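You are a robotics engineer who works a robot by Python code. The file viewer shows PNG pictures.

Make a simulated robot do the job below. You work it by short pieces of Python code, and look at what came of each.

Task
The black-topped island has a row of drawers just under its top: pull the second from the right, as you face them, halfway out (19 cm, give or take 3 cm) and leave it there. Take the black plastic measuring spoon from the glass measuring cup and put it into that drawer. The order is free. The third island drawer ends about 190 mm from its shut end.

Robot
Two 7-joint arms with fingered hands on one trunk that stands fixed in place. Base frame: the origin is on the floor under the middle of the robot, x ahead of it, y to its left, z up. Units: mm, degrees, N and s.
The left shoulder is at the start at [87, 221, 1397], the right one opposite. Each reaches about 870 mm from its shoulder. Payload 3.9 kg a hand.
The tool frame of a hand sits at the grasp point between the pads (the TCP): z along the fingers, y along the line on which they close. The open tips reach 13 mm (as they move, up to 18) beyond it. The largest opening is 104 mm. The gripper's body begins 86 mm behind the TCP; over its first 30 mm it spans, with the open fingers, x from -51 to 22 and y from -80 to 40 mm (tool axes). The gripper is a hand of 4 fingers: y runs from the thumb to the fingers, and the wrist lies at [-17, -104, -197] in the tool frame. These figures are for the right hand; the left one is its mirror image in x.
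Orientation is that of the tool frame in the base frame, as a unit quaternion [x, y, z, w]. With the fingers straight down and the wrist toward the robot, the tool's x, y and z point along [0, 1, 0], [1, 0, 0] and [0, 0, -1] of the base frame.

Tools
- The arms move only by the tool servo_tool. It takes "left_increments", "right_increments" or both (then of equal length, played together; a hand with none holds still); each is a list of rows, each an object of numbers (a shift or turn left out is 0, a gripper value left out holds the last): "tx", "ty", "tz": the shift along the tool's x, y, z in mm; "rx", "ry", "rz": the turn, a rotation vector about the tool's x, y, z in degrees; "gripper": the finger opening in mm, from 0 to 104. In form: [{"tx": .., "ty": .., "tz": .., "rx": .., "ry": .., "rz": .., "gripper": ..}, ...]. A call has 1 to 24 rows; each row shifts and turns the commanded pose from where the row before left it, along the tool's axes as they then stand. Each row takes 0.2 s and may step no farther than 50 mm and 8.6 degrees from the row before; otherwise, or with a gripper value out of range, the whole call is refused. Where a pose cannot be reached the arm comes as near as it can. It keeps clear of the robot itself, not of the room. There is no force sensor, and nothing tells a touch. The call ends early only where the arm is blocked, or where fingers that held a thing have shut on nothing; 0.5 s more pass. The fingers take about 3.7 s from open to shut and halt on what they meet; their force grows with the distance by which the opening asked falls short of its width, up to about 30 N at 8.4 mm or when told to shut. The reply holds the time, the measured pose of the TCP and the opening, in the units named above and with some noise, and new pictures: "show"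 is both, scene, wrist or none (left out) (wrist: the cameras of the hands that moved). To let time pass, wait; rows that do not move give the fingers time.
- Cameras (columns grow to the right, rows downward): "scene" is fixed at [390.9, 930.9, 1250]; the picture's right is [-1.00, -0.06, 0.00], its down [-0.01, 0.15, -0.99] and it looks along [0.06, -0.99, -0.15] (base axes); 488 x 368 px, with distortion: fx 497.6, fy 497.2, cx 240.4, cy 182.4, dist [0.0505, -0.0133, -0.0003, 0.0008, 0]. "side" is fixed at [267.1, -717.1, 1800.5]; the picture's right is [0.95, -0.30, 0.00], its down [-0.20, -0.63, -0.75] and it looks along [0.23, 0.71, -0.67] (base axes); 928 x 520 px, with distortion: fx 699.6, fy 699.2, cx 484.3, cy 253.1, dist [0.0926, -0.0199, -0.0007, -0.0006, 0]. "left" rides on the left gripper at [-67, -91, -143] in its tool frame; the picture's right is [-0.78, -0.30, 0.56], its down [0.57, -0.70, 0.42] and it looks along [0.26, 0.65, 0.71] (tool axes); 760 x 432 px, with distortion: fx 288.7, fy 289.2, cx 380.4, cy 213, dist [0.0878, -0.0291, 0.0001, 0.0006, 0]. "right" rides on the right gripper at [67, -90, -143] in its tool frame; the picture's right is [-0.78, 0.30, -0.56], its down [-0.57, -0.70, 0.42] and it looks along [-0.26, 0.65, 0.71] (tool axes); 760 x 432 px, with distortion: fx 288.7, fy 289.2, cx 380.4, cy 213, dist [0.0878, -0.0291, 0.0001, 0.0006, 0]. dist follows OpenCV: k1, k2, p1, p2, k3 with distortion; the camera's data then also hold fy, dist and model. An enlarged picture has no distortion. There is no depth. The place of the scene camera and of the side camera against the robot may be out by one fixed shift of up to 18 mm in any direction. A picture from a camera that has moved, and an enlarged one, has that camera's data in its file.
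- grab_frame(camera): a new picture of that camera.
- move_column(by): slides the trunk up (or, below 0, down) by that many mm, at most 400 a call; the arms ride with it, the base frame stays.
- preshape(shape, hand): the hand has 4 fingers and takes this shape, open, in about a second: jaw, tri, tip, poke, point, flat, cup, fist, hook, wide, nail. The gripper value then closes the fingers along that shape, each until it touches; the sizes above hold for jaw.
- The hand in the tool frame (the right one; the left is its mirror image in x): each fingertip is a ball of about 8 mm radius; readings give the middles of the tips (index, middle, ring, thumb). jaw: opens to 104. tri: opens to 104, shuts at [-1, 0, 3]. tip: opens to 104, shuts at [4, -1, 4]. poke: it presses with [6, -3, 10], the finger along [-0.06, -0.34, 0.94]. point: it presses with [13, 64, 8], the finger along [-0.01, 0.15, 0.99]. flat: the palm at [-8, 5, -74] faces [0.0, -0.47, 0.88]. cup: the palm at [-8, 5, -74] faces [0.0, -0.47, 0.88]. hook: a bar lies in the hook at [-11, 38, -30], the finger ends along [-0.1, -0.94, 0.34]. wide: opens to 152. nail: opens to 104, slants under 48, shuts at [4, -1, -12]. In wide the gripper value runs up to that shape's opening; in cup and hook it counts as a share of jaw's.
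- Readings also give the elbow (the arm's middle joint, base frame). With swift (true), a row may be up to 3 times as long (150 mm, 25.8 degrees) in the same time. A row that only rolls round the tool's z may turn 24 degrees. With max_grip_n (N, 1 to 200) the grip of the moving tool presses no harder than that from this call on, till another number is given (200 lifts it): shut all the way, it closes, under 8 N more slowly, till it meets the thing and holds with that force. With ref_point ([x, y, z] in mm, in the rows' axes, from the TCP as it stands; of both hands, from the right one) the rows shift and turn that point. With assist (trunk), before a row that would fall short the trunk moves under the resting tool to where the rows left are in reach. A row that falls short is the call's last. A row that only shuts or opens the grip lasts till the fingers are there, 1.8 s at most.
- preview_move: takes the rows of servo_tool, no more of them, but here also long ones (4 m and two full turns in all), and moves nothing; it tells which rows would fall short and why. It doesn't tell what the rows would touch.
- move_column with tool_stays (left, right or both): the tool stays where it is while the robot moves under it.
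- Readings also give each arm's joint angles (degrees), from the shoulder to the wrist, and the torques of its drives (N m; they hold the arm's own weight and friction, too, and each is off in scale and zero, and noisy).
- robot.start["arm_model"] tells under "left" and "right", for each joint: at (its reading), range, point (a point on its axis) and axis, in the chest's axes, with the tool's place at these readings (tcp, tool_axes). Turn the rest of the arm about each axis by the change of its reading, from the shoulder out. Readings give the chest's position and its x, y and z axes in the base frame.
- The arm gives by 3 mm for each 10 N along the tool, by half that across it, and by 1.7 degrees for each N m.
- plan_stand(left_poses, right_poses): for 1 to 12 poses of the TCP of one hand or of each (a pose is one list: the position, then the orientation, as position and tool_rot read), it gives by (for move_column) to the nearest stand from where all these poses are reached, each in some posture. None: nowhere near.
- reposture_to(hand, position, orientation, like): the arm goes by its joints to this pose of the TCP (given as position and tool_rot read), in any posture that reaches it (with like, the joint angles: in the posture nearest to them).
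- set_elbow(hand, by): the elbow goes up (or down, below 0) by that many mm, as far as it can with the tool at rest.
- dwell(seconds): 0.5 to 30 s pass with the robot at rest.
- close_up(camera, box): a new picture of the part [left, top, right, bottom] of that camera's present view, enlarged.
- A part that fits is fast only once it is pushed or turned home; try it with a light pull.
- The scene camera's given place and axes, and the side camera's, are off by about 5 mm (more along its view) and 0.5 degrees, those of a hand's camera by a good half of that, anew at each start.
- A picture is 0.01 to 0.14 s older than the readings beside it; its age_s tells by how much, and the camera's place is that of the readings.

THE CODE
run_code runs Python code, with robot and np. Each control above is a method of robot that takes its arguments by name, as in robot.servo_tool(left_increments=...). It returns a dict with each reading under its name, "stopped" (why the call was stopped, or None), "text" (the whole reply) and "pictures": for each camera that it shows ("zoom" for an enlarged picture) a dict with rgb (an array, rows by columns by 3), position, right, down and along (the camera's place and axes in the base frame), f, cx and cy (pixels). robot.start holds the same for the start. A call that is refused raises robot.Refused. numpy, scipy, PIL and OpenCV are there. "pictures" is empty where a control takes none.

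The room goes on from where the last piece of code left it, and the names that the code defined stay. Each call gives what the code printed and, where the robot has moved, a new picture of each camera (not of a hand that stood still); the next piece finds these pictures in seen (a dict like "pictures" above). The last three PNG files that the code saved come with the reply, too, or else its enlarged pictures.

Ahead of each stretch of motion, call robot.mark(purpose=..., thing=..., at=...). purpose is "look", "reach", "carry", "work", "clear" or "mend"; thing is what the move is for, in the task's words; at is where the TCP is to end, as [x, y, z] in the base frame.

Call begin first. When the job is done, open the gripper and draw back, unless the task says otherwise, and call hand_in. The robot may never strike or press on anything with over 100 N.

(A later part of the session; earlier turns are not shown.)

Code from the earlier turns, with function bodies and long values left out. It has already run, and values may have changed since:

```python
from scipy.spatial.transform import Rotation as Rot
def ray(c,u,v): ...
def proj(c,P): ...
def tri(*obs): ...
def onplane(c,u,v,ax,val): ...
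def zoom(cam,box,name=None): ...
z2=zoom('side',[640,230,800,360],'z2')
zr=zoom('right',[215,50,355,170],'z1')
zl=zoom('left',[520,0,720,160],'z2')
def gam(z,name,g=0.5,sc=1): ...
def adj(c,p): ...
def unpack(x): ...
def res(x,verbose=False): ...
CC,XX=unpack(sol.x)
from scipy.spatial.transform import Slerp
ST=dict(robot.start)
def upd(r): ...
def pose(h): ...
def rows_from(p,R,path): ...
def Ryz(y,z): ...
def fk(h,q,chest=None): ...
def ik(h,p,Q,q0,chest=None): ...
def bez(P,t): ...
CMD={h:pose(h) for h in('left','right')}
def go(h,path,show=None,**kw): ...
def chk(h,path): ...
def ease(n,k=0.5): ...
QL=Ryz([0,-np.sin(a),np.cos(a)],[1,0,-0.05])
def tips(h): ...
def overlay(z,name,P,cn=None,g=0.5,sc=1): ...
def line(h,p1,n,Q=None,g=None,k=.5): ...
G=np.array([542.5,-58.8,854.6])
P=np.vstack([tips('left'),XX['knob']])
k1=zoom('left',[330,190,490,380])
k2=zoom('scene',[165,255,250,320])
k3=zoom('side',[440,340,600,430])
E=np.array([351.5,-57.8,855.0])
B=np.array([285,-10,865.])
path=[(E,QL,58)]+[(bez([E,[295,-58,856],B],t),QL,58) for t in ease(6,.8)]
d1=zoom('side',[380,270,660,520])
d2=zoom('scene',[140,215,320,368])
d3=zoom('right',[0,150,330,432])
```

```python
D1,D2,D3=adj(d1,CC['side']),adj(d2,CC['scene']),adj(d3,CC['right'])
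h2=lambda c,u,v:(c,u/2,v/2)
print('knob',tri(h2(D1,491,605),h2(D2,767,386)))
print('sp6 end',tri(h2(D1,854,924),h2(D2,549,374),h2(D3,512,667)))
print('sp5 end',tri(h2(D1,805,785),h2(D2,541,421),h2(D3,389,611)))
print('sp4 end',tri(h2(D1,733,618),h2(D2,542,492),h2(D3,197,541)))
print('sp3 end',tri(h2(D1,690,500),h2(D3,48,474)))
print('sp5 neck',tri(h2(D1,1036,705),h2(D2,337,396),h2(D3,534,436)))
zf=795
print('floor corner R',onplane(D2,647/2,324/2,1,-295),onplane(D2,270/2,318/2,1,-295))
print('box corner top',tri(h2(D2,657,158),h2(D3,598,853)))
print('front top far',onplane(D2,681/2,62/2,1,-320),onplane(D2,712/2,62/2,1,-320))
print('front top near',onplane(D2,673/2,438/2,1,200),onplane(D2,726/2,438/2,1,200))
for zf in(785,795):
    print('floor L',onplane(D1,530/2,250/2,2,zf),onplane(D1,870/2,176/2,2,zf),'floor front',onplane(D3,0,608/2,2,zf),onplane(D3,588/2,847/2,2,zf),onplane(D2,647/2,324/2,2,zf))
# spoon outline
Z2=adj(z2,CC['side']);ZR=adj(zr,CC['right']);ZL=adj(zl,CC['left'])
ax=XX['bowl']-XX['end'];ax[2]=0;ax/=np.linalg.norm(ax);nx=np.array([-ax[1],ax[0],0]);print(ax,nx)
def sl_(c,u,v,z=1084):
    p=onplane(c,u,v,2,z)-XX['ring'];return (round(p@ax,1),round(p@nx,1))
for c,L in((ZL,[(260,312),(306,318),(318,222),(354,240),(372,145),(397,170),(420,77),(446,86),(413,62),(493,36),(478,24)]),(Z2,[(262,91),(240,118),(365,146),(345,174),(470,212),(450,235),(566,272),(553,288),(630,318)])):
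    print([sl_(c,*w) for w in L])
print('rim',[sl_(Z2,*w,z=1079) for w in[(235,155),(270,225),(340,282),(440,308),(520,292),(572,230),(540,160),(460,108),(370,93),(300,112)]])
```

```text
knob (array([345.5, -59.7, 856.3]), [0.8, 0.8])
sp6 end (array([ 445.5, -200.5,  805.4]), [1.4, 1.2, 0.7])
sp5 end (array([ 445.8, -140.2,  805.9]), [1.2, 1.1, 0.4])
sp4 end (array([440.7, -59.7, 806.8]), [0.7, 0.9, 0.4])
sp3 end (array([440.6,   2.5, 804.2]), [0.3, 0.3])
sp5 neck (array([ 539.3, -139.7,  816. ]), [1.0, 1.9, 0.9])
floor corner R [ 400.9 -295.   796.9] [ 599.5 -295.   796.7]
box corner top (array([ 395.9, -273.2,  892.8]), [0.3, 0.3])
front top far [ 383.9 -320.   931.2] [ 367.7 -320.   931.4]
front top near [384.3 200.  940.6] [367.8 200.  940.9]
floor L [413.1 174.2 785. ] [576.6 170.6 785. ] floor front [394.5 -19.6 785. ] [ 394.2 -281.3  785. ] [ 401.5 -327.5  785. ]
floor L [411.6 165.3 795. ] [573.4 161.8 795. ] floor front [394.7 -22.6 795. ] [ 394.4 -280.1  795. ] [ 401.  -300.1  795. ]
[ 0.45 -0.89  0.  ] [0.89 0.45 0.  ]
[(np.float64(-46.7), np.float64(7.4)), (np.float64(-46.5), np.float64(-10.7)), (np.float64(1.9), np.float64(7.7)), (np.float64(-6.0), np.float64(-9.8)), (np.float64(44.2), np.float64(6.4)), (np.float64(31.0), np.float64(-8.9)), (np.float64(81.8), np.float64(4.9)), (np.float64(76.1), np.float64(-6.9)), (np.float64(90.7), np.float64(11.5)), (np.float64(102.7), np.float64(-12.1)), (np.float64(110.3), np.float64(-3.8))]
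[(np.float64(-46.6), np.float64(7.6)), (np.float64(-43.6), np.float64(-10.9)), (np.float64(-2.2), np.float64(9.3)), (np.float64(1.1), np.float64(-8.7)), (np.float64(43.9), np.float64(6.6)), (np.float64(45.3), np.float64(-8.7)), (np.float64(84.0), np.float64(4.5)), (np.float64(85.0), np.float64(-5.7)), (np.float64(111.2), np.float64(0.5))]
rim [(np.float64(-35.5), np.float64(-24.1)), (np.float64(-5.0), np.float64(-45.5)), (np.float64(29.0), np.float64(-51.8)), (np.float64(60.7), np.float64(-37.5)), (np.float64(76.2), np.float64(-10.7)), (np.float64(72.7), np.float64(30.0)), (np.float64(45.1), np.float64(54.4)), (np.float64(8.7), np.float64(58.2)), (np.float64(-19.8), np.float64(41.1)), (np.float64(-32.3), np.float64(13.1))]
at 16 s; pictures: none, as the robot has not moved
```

```python
SG=XX['ring']+ax*24+nx*(-0.8);SG[2]=1082.5+3.3
QS=Ryz(nx,[0,0,-1]);print(SG)
p0,R0=CMD['right'];sl=Slerp([0,1],Rot.concatenate([R0,QS]))
preS=SG+[0,0,40]
pathS=[(bez([p0,[680,-175,1262],SG+[0,0,140],preS],t),sl(t),104-62*min(1,(i+1)/13)) for i,t in enumerate(ease(13,.7))]
QP=Rot.from_euler('z',5,degrees=True)*Ryz([1,0,0],[-np.sin(np.radians(15)),0,-np.cos(np.radians(15))])
PL=np.array([434,-100,824.])
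ext=[(SG,QS),(SG+[0,0,60],QS),(np.array([600,-105,1120.]),QP),(np.array([450,-100,1050.]),QP),(np.array([445,-100,930.]),QP),(PL,QP)]
chk('right',pathS);chk('right',pathS+ext)
q=np.array(ST['right_joint angles'])
for i,w in enumerate(pathS+ext):
    q,e=ik('right',w[0],w[1],q)
    if i>11:print(q.round(0),round(e,1),fk('right',q)[2][[3,5]].round(0).tolist())
```

```text
[ 778.11 -118.14 1085.8 ]
13 max step 44.7 2.9
every row is in reach
right fingertips at the last pose, as now bent (base frame): [[825.0, -81.0, 1123.0], [836.0, -101.0, 1122.0], [846.0, -123.0, 1126.0], [724.0, -145.0, 1125.0]]
19 max step 180.4 26.3
every row is in reach
right fingertips at the last pose, as now bent (base frame): [[489.0, -84.0, 806.0], [492.0, -106.0, 805.0], [494.0, -130.0, 809.0], [376.0, -106.0, 838.0]]
[ 64.  28. -46.  56.  58. -58.   6.] 0.0 [[356.0, -284.0, 1307.0], [692.0, -180.0, 1322.0]]
[ 62.  26. -47.  52.  57. -53.   4.] 0.0 [[354.0, -275.0, 1294.0], [692.0, -180.0, 1282.0]]
[ 65.  29. -45.  57.  58. -60.   6.] 0.0 [[358.0, -287.0, 1314.0], [692.0, -180.0, 1342.0]]
[ 47.  39. -45. 102.  45. -89.  50.] 0.1 [[301.0, -358.0, 1255.0], [552.0, -126.0, 1337.0]]
[ 26.  47. -51. 129.  30. -90.  63.] 0.0 [[210.0, -409.0, 1210.0], [402.0, -121.0, 1267.0]]
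[ 20.  43. -60. 114.  18. -74.  64.] 0.0 [[184.0, -396.0, 1182.0], [397.0, -121.0, 1147.0]]
[ 17.  37. -66.  97.  10. -60.  66.] 0.0 [[170.0, -369.0, 1156.0], [386.0, -121.0, 1041.0]]
at 16 s; pictures: scene, side
```

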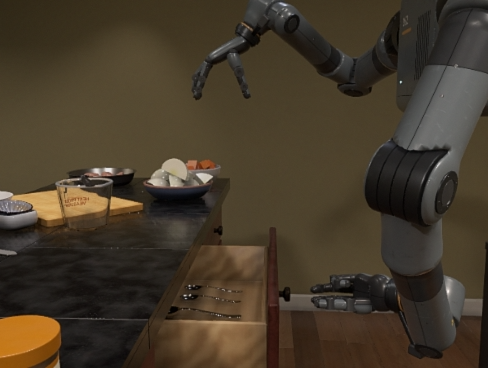

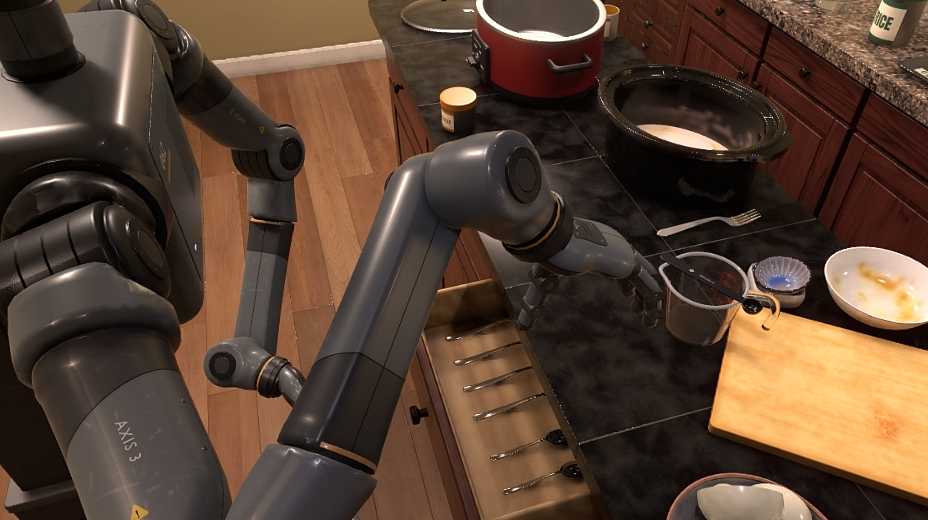

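```python
preS=SG+[0,0,32]
pathS=[(bez([p0,[680,-175,1262],SG+[0,0,140],preS],t),sl(t),104-66*min(1,(i+1)/13)) for i,t in enumerate(ease(14,.7))]
robot.mark(purpose='reach',thing='black plastic measuring spoon',at=SG.round(1).tolist())
upd(robot.preshape(shape='tri',hand='right'))
go('right',pathS)
TR=tips('right');print(TR)
P=np.vstack([TR,XX['ring'],XX['bowl'],XX['end']])
g0=robot.grab_frame(camera='right')['pictures']['right'];print(proj(g0,P).round(0))
m1=zoom('right',[240,170,470,330]);overlay(m1,'z1',P,sc=2,g=.6)
m2=zoom('scene',[45,140,127,202]);overlay(m2,'z2',P,'scene',sc=2,g=.6)
m3=zoom('side',[630,215,810,335]);overlay(m3,'z3',P,'side',sc=2,g=.6)
```

```text
stopped None | pos [ 778.5 -118.1 1116.8] err [ 0.4  0.  -1. ] rot err [-0.1  0.1  0.2] w 35.9
 tips [[9.1, 26.5, 3.4], [-11.3, 27.4, 4.8], [-30.0, -7.9, -54.4], [0.2, -27.1, 3.1]] 
 q [63.5, 27.6, -45.8, 55.1, 57.5, -56.8, 5.1] tau [21.85, 6.8, 6.59, 4.28, -0.84, 0.72, 0.09] chest [0.3, 0.2, 1388.1]
[[ 798.01  -98.   1113.35]
 [ 808.04 -115.78 1111.97]
 [ 785.09 -148.33 1171.24]
 [ 754.24 -130.19 1113.75]]
[[379. 230.]
 [401. 246.]
 [486. 281.]
 [363. 310.]
 [326. 263.]
 [431. 332.]
 [257. 221.]]
z1 [[886.0, 328.0], [1006.0, 416.0], [1465.0, 605.0], [799.0, 761.0], [596.0, 508.0], [1167.0, 880.0], [225.0, 280.0]]
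z2 [[329.0, 329.0], [313.0, 324.0], [488.0, -20.0], [635.0, 305.0], [501.0, 496.0], [446.0, 430.0], [539.0, 545.0]]
z3 [[893.0, 321.0], [1001.0, 383.0], [1071.0, 267.0], [761.0, 500.0], [695.0, 479.0], [1206.0, 779.0], [443.0, 342.0]]
at 20 s; pictures: scene, right, side, z1.png, z2.png, z3.png
```

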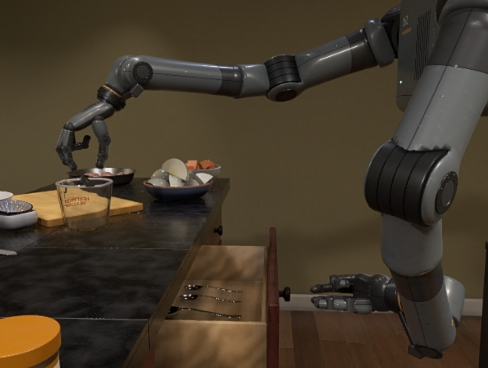

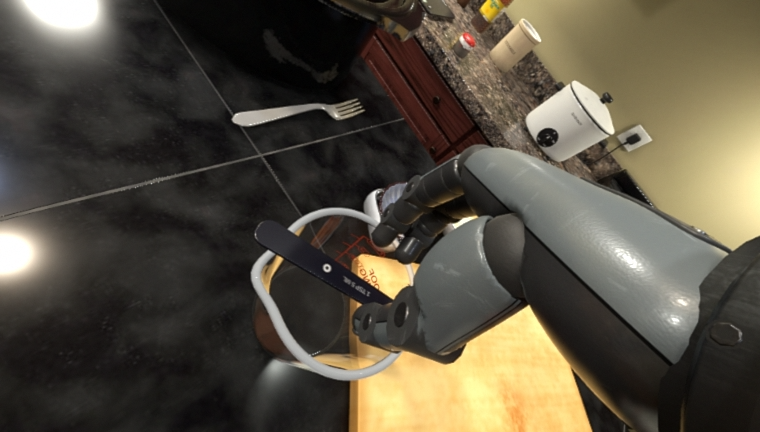

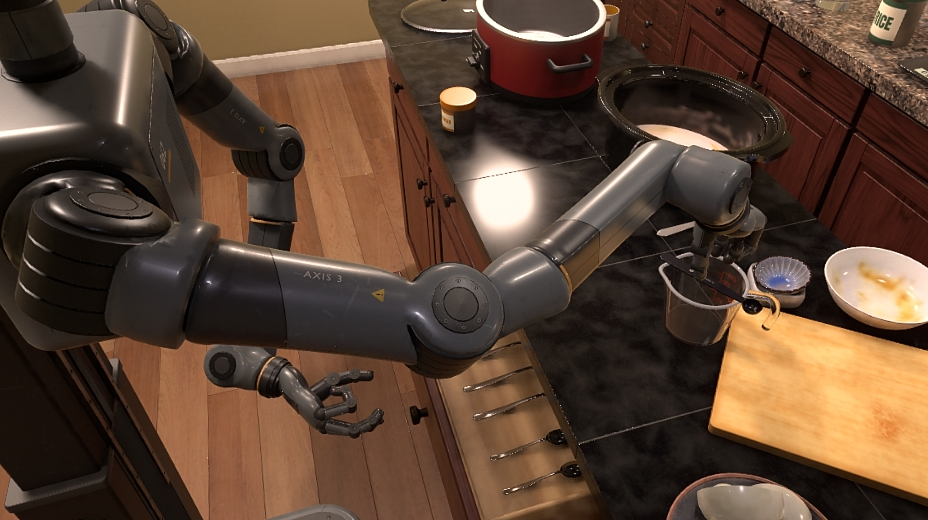

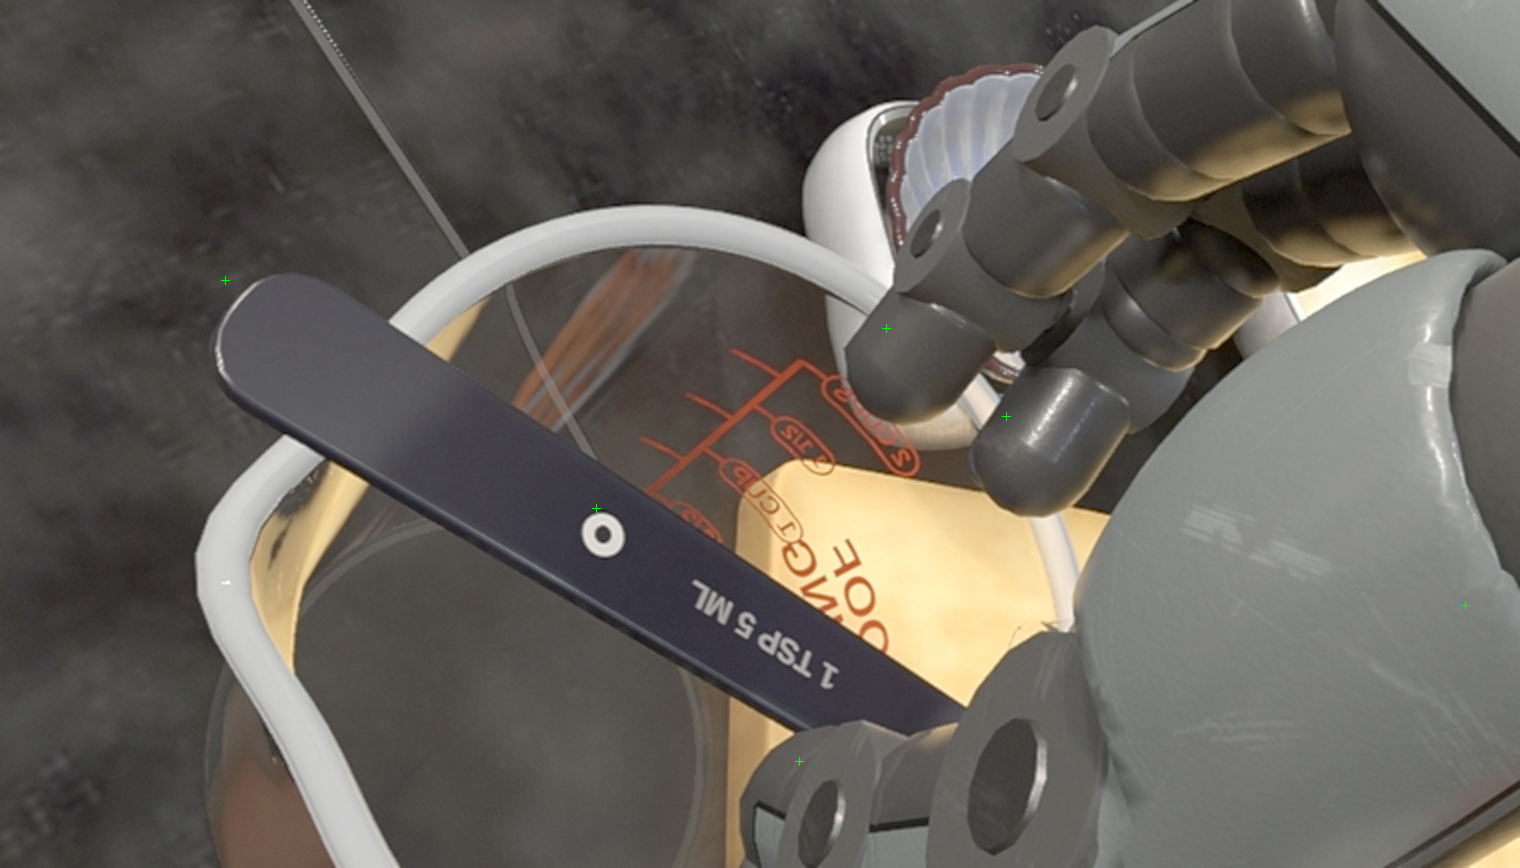

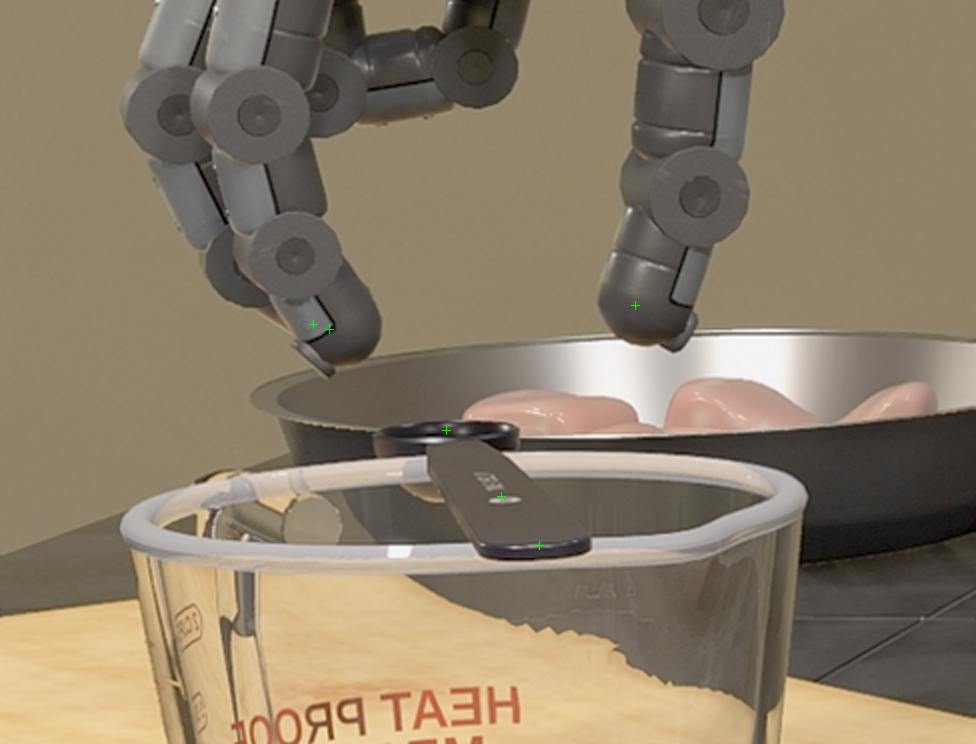

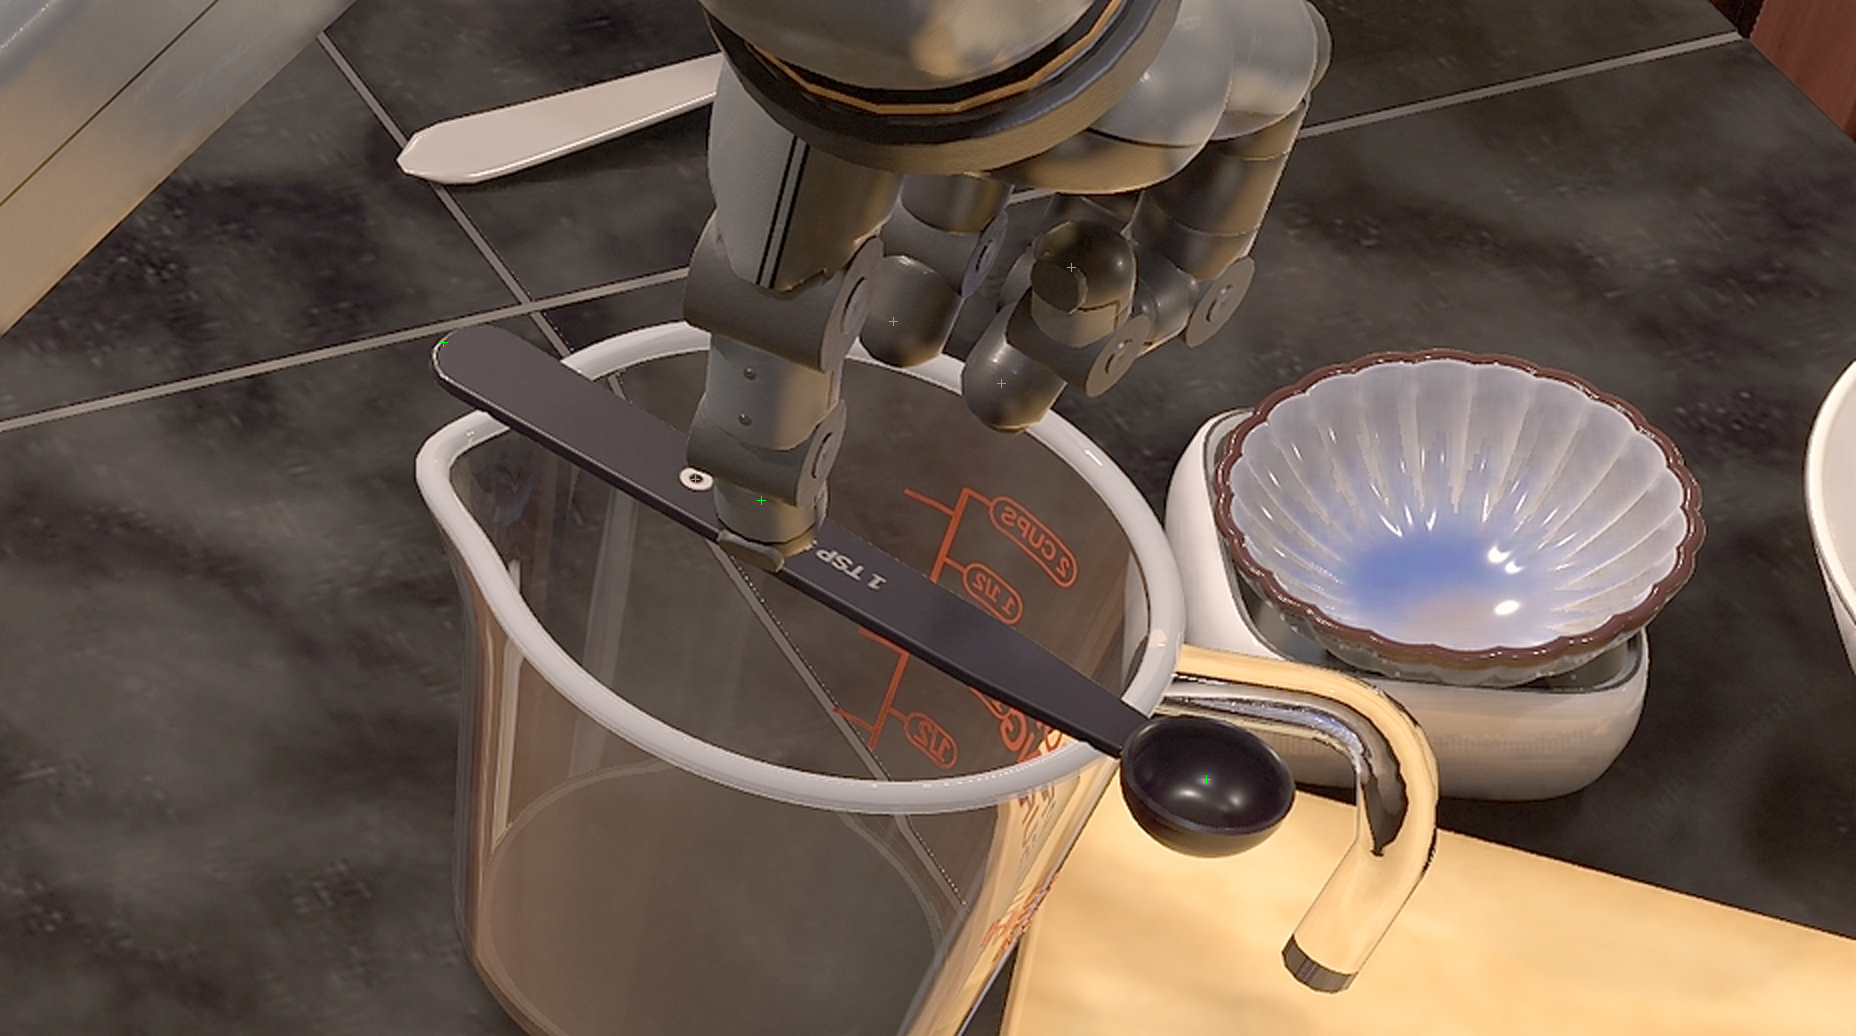

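```python
M2,M3=adj(m2,CC['scene']),adj(m3,CC['side'])
ix=tri(h2(m1,902,366),h2(M2,341,324),h2(M3,903,324));print(ix,ix[0]-TR[0])
md=tri(h2(m1,1030,459),h2(M3,1007,388));print(md,md[0]-TR[1])
th=tri(h2(M2,641,301),h2(M3,769,504));print(th,th[0]-TR[3])
rg=tri(h2(m1,603,535),h2(M2,505,500),h2(M3,696,479));print(rg)
rg2=tri(h2(m1,603-20,535-40),h2(M2,505-9,500+4.5),h2(M3,696-8,479-4));print(rg2, XX['ring'])
for u,v in[(693,515),(640,648),(900,663),(790,726)]:
    p=onplane(m1,(u-20)/2,(v-40)/2,2,rg2[0][2]-1.3)-rg2[0];print((p@ax).round(1),(p@nx).round(1))
rs=[robot.grab_frame(camera='right') for i in range(5)]
print([list(r.keys()) for r in rs[:1]]);print([r['pictures']['right']['position'] for r in rs], m1['position'], pose('right')[0]+pose('right')[1].apply([67,-90,-143]))
```

```text
(array([ 797.2, -102. , 1114.3]), [1.3, 0.6, 1.5]) [-0.81 -4.    0.95]
(array([ 804.2, -121.3, 1116.1]), [0.6, 0.6]) [-3.84 -5.52  4.13]
(array([ 754.2, -132.3, 1114.5]), [0.3, 0.3]) [-0.04 -2.11  0.75]
(array([ 767.6,  -98.2, 1083.7]), [1.5, 0.9, 1.5])
(array([ 768.2,  -94.1, 1082.8]), [0.1, 0.0, 0.0]) [ 768.04  -96.33 1083.9 ]
9.6 10.0
11.0 -9.5
44.9 8.4
33.3 -7.8
[['stopped', 'text', 'taken', 'pictures']]
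[array([ 666.3, -100.3, 1258.7]), array([ 666.3, -100.3, 1258.7]), array([ 666.3, -100.3, 1258.7]), array([ 666.3, -100.3, 1258.7]), array([ 666.3, -100.3, 1258.7])] [ 666.3 -100.3 1258.7] [ 668.07  -98.85 1259.88]
at 20 s; pictures: none, as the robot has not moved
```

```python
SG2=CMD['right'][0]+nx*1.9+[0,0,-32.0]
robot.mark(purpose='reach',thing='black plastic measuring spoon',at=SG2.round(1).tolist())
go('right',line('right',SG2,4,g=28,k=.9)+[(SG2,QS,28),(SG2,QS,0)],max_grip_n=6)
TR=tips('right');print(TR)
P=np.vstack([TR,XX['ring'],XX['bowl'],XX['end']])
m1=zoom('right',[240,150,470,310]);overlay(m1,'z1',P,sc=2,g=.6)
m2=zoom('scene',[45,145,127,207]);overlay(m2,'z2',P,'scene',sc=2,g=.6)
m3=zoom('side',[630,225,810,335]);overlay(m3,'z3',P,'side',sc=1,g=.6)
```

```text
stopped None | pos [ 779.5 -118.6 1086.1] err [-0.3 -1.3  0.3] rot err [-0.   0.2  0.1] w 13.2
 tips [[8.6, 13.3, 4.1], [-11.2, 12.6, 3.8], [-29.5, -7.1, -58.8], [-0.4, -15.3, 2.9]] 
 q [62.4, 25.3, -46.5, 50.9, 57.2, -53.3, 3.4] tau [22.17, 5.36, 5.89, 3.81, -0.74, 0.77, -0.01] chest [0.1, 0.1, 1388.1]
[[ 787.48 -104.93 1081.97]
 [ 795.79 -122.91 1082.26]
 [ 786.63 -148.09 1144.9 ]
 [ 766.02 -125.86 1083.24]]
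z1 [[854.0, 528.0], [981.0, 620.0], [1505.0, 699.0], [843.0, 776.0], [707.0, 537.0], [1327.0, 960.0], [292.0, 272.0]]
z2 [[413.0, 439.0], [405.0, 422.0], [488.0, 64.0], [572.0, 415.0], [501.0, 436.0], [446.0, 370.0], [540.0, 485.0]]
z3 [[405.0, 224.0], [460.0, 256.0], [525.0, 165.0], [380.0, 280.0], [337.0, 214.0], [615.0, 378.0], [199.0, 139.0]]
at 22 s; pictures: scene, right, side, z1.png, z2.png, z3.png
```

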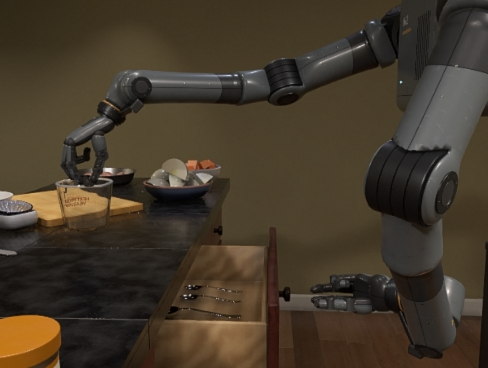

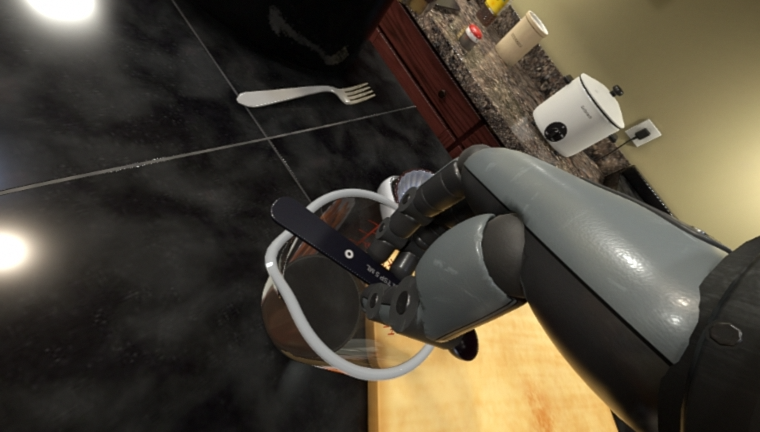

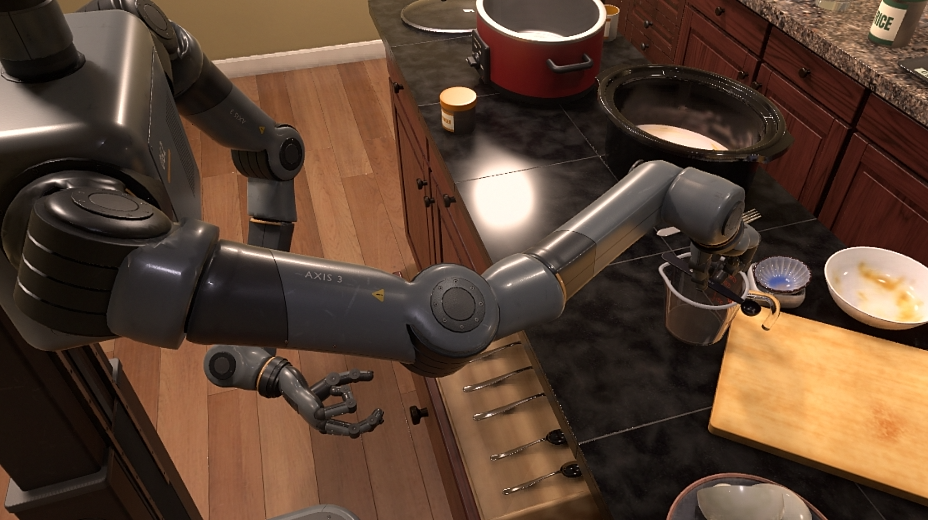

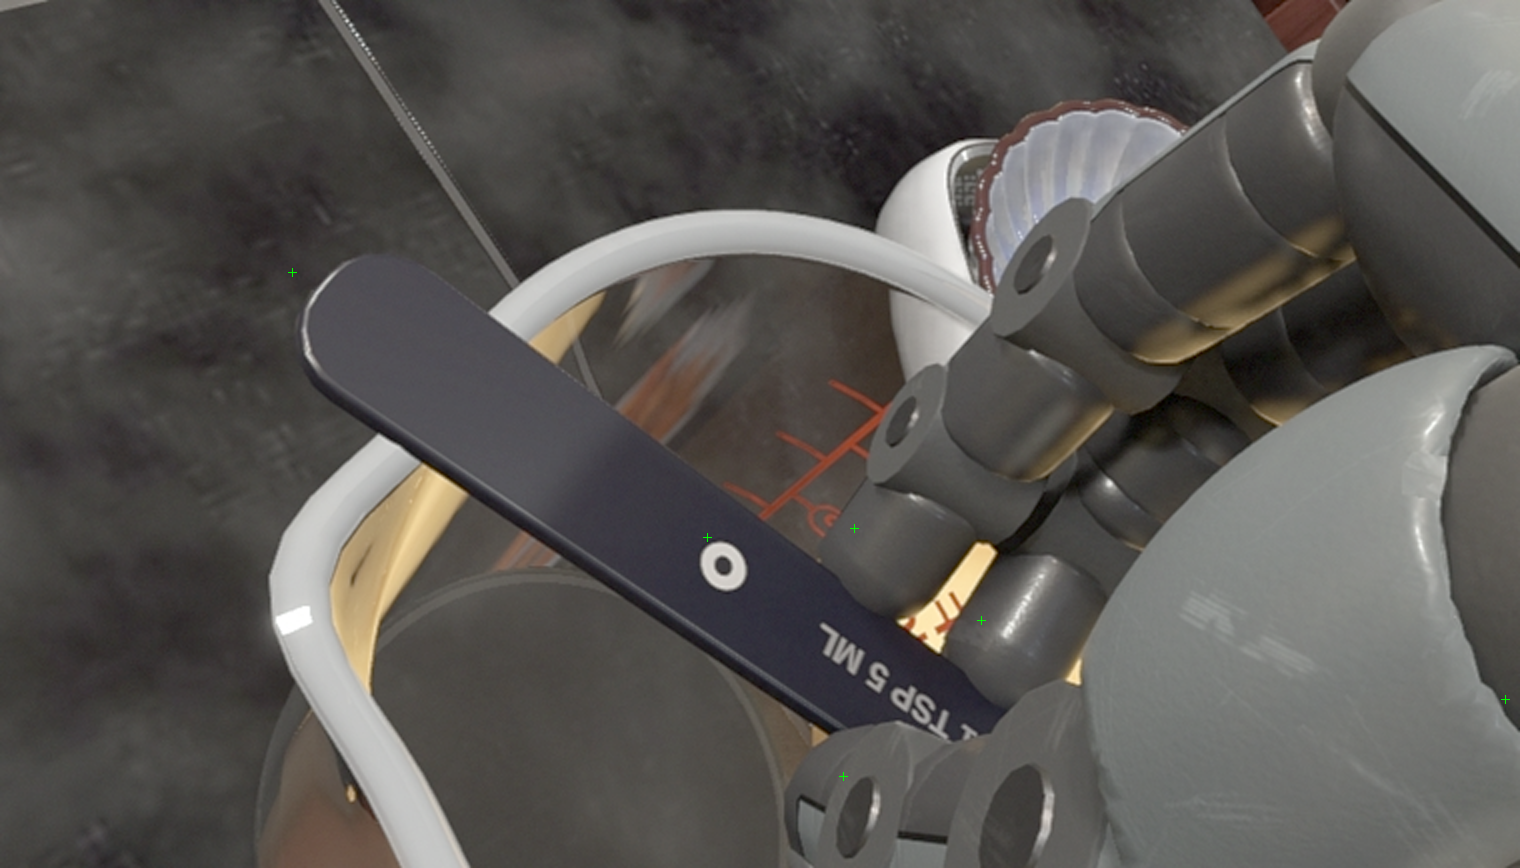

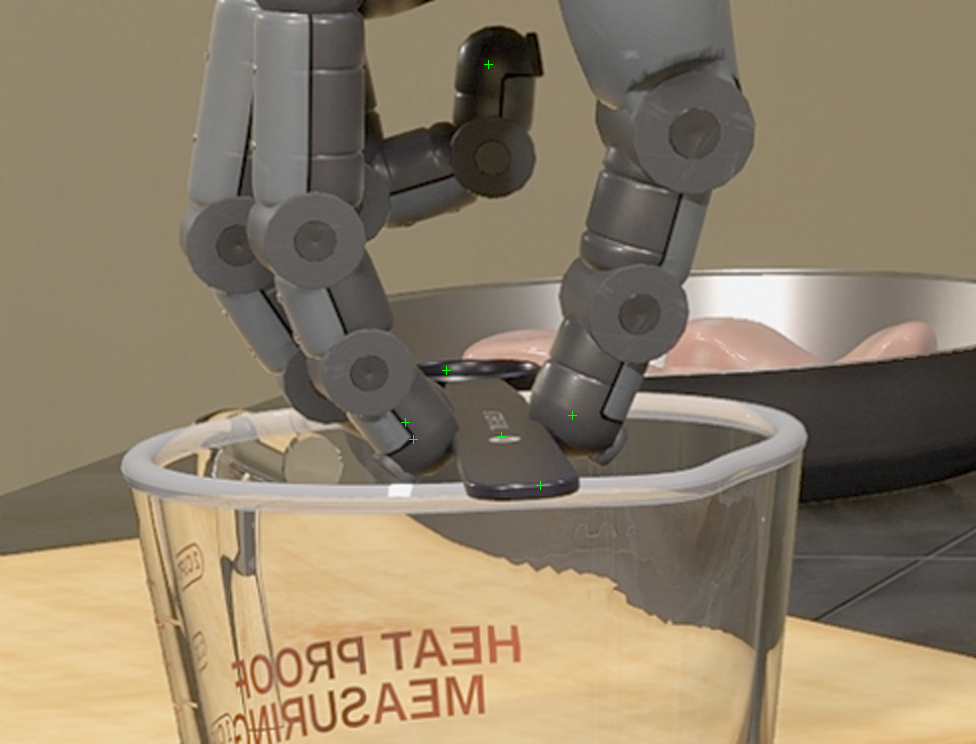

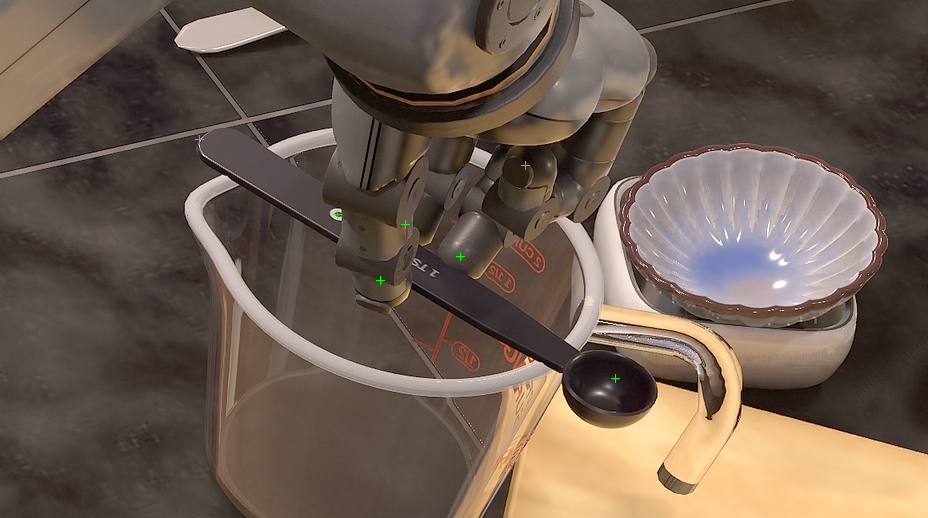

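```python
QP=Rot.from_euler('z',6,degrees=True)*Ryz([1,0,0],[-np.sin(np.radians(16)),0,-np.cos(np.radians(16))])
p0,R0=CMD['right'];sl=Slerp([0,1],Rot.concatenate([R0,QP]))
M=np.array([437,-100,900.])
ctrl=[p0,p0+[0,0,150],[430,-100,1230],[425,-100,1130],M]
tt=np.linspace(0,1,400);pp=np.array([bez(ctrl,t) for t in tt]);ss=np.r_[0,np.cumsum(np.linalg.norm(np.diff(pp,axis=0),axis=1))];ss/=ss[-1]
sm=lambda x:(lambda u:u*u*(3-2*u))(np.clip(x,0,1))
pathC=[(bez(ctrl,np.interp(s,ss,tt)),sl(sm((s-.05)/.75))) for s in ease(24,.8)]
hpr=np.array([[x,y,z] for x in(-45,25) for (y,z) in[(-25,12),(25,13),(45,-5),(58,-37),(45,-90),(40,-116),(-42,-55),(-80,-116)]]+[[80,0,5],[-90,-5,16],[-75,10,16],[-75,-18,16]])
for p,Rr in pathC:
    W=p+Rr.apply(hpr);print(p.round(0),round(min(np.hypot(max(0,529-w[0]),max(0,w[2]-982,943-w[2])) for w in W)),round(min(np.hypot(max(0,w[0]-385),max(0,w[2]-940)) for w in W)),end=' | ')
print()
ok=chk('right',pathC)
```

```text
[ 779. -117. 1093.] 95 387 | [ 778. -117. 1104.] 106 390 | [ 773. -117. 1119.] 121 391 | [ 763. -116. 1135.] 137 390 | [ 747. -116. 1152.] 153 384 | [ 725. -115. 1166.] 168 374 | [ 698. -113. 1178.] 179 360 | [ 667. -112. 1186.] 187 343 | [ 634. -110. 1190.] 191 323 | [ 598. -108. 1190.] 190 301 | [ 562. -107. 1184.] 184 277 | [ 527. -105. 1172.] 172 250 | [ 495. -103. 1153.] 152 221 | [ 470. -102. 1126.] 129 189 | [ 453. -101. 1095.] 107 155 | [ 442. -101. 1063.] 83 121 | [ 437. -100. 1032.] 60 90 | [ 435. -100. 1003.] 47 61 | [ 434. -100.  976.] 28 37 | [ 435. -100.  953.] 24 22 | [ 435. -100.  934.] 23 21 | [ 436. -100.  919.] 23 21 | [ 437. -100.  907.] 20 22 | [ 437. -100.  900.] 20 22 | 
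24 max step 37.1 3.1
every row is in reach
right fingertips at the last pose, as now bent (base frame): [[448.0, -91.0, 892.0], [449.0, -110.0, 892.0], [449.0, -129.0, 958.0], [421.0, -102.0, 901.0]]
at 22 s; pictures: scene, side
```

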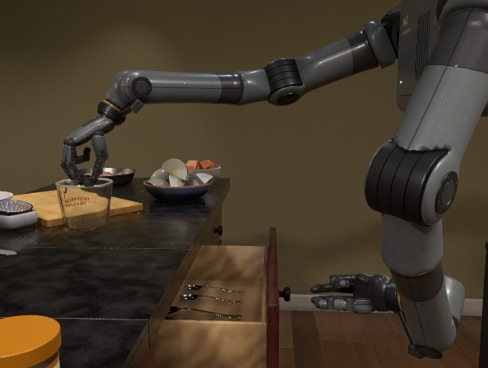

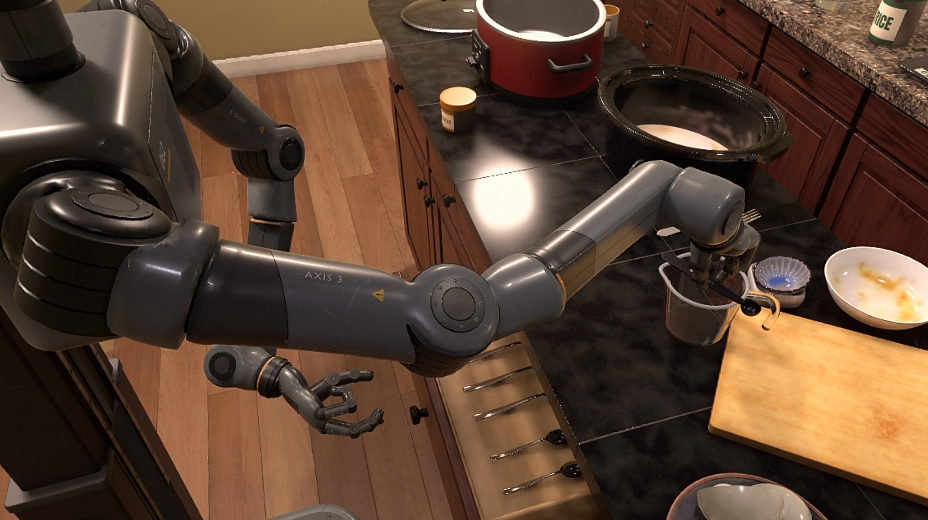

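```python
ctrl=[p0,p0+[0,0,135],[430,-100,1185],[422,-100,1115],M]
pp=np.array([bez(ctrl,t) for t in tt]);ss=np.r_[0,np.cumsum(np.linalg.norm(np.diff(pp,axis=0),axis=1))];ss/=ss[-1]
pathC=[(bez(ctrl,np.interp(s,ss,tt)),sl(sm((s-.05)/.75))) for s in ease(24,.8)]
mc=min(np.hypot(max(0,529-w[0]),max(0,w[2]-982,943-w[2])) for p,Rr in pathC for w in p+Rr.apply(hpr));print(mc);assert mc>17
robot.mark(purpose='carry',thing='black plastic measuring spoon',at=[434,-100,822])
go('right',pathC)
TR=tips('right');print(TR)
m1=zoom('right',[240,150,500,370]);overlay(m1,'z1',TR,sc=1,g=.6)
m2=zoom('scene',[160,170,320,330]);overlay(m2,'z2',np.vstack([TR,[[x,y,z] for y in(-60,-100,-140) for x,z in[(384,937),(368,937),(397,893),(397,802),(529,943),(529,982)]]]),'scene',sc=2,g=.6)
m3=zoom('side',[380,270,640,520]);overlay(m3,'z3',TR,'side',sc=1,g=.6)
```

```text
19.604943283700266
stopped None | pos [ 437.1 -100.   899.2] err [ 0.1  0.  -0.8] rot err [0.1 0.  0.1] w 12.7
 tips [[8.6, 13.3, 4.1], [-11.2, 12.6, 3.8], [-30.2, -4.7, -62.5], [-0.4, -15.3, 2.9]] 
 q [20.7, 43.3, -63.9, 110.4, 18.0, -69.7, 64.5] tau [9.93, 3.06, 6.45, 5.89, -1.24, 0.37, 0.04] chest [0.4, 0.1, 1388.0]
[[ 447.77  -90.19  891.61]
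 [ 449.29 -109.94  892.05]
 [ 453.   -128.8   960.5 ]
 [ 421.73 -102.05  900.64]]
z1 [[383.0, 191.0], [429.0, 224.0], [636.0, 242.0], [378.0, 281.0]]
z2 [[483.0, 475.0], [482.0, 460.0], [476.0, 306.0], [541.0, 448.0], [623.0, 400.0], [659.0, 401.0], [593.0, 496.0], [592.0, 691.0], [294.0, 383.0], [292.0, 297.0], [623.0, 374.0], [658.0, 375.0], [594.0, 467.0], [594.0, 655.0], [307.0, 357.0], [305.0, 275.0], [624.0, 350.0], [658.0, 350.0], [596.0, 439.0], [595.0, 621.0], [318.0, 334.0], [317.0, 254.0]]
z3 [[407.0, 272.0], [417.0, 293.0], [430.0, 255.0], [378.0, 287.0]]
at 28 s; pictures: scene, right, side, z1.png, z2.png, z3.png
```

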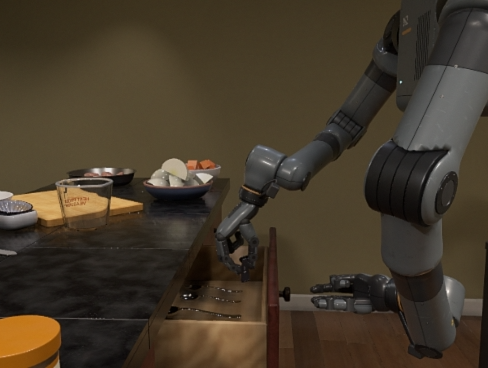

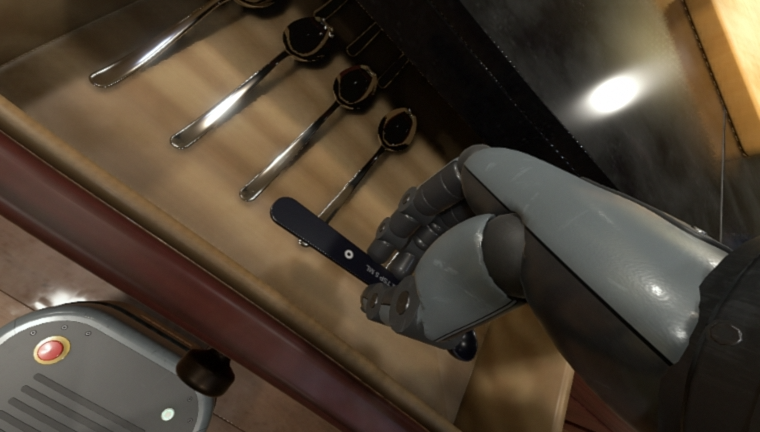

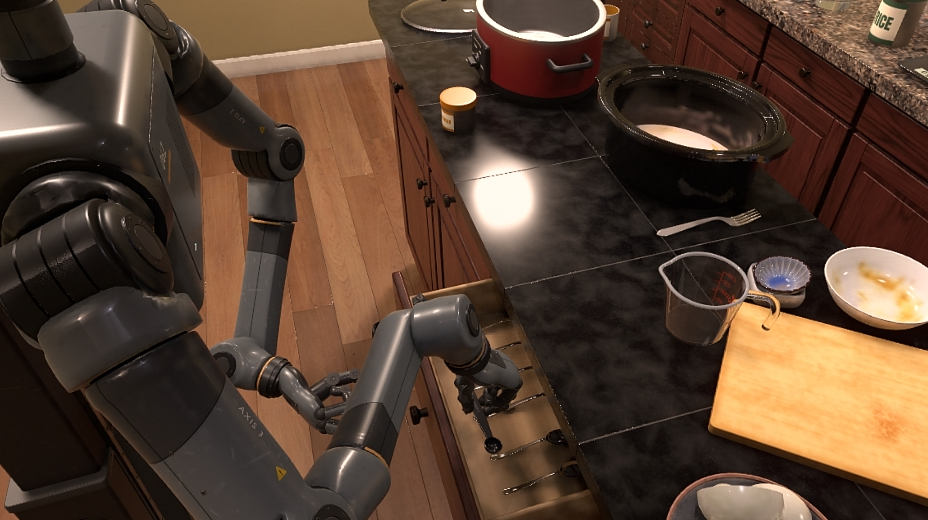

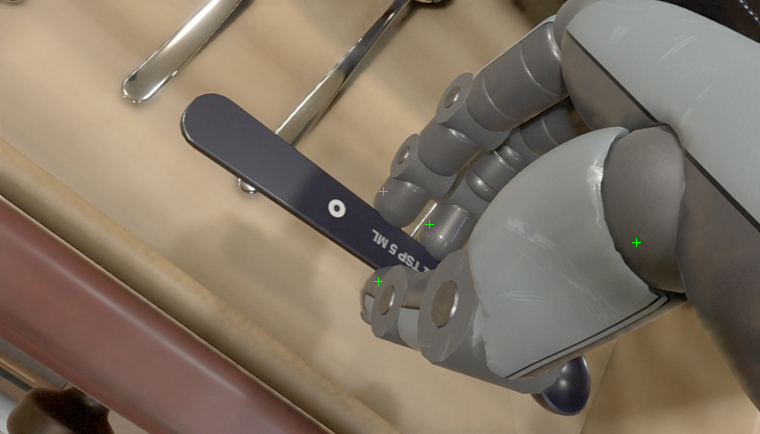

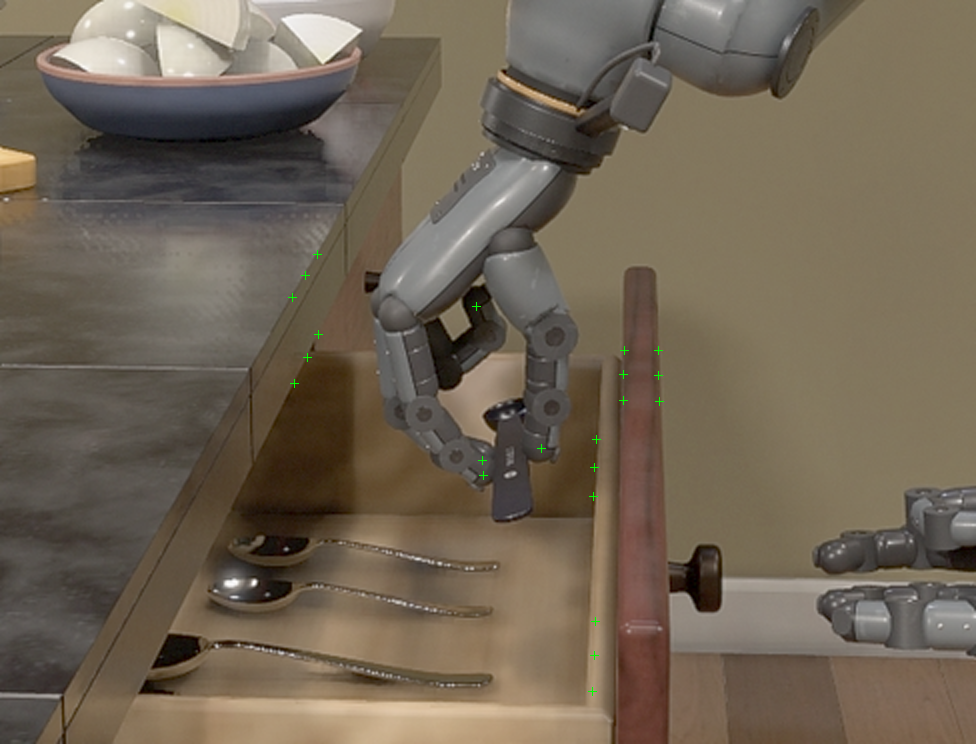

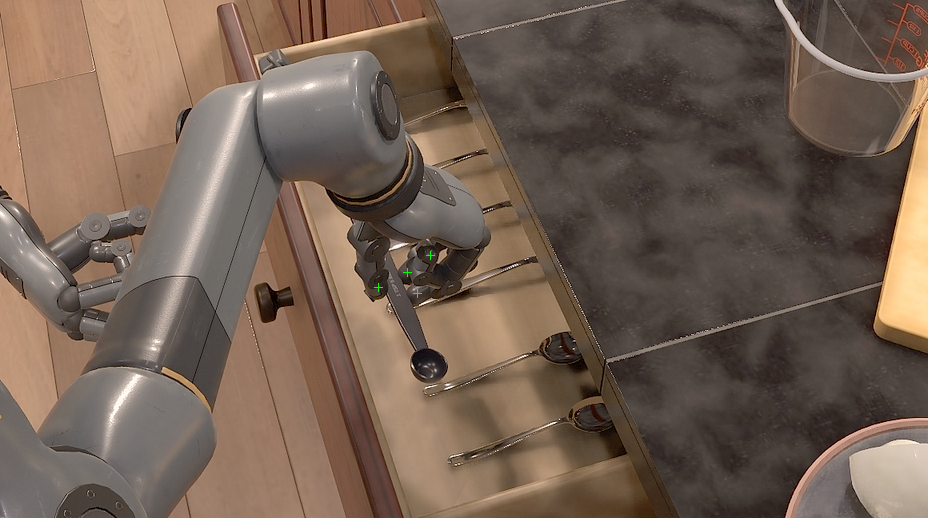

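```python
QP2=Rot.from_euler('z',2.5,degrees=True)*QP
PL=np.array([435.5,-100,822.])
robot.mark(purpose='carry',thing='black plastic measuring spoon',at=PL.tolist())
go('right',line('right',PL,7,Q=QP2,k=.9)+[(PL,QP2)])
robot.mark(purpose='clear',thing='black plastic measuring spoon',at=[437,-110,1060])
go('right',[(PL,QP2,27)])
TR=tips('right');print(TR)
m1=zoom('right',[200,130,520,400]);overlay(m1,'z1',TR,sc=2,g=.6)
m2=zoom('scene',[160,200,320,340]);gam(m2,'z2',.6,2)
m3=zoom('side',[400,340,600,500]);gam(m3,'z3',.6)
```

```text
stopped None | pos [ 435.  -102.2  821.5] err [-0.5 -2.2 -0.5] rot err [-0.2  0.  -0.2] w 11.4
 tips [[8.6, 13.3, 4.1], [-10.8, 13.7, 2.8], [-30.3, -3.7, -64.3], [-0.4, -15.3, 2.9]] 
 q [19.9, 38.0, -68.6, 96.0, 13.7, -58.5, 63.9] tau [9.82, 3.15, 5.55, 5.93, -1.14, 0.38, 0.07] chest [0.2, 0.1, 1388.2]
stopped None | pos [ 435. -102.  822.] err [-0.5 -2.   0. ] rot err [-0.2  0.  -0.2] w 28.8
 tips [[9.0, 21.0, 4.0], [-10.6, 20.9, 3.6], [-29.9, -7.0, -55.4], [-0.3, -22.9, 1.9]] 
 q [19.9, 38.1, -68.6, 96.1, 13.6, -58.5, 63.9] tau [10.39, 2.58, 5.37, 5.6, -1.03, 0.29, -0.02] chest [0.1, 0.1, 1388.2]
[[ 452.58  -90.38  812.31]
 [ 455.42 -109.77  812.8 ]
 [ 447.8  -130.13  877.29]
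 [ 412.75 -105.53  826.51]]
z1 [[812.0, 354.0], [886.0, 405.0], [1174.0, 495.0], [783.0, 570.0]]
at 31 s; pictures: scene, right, side, z1.png, z2.png, z3.png
```

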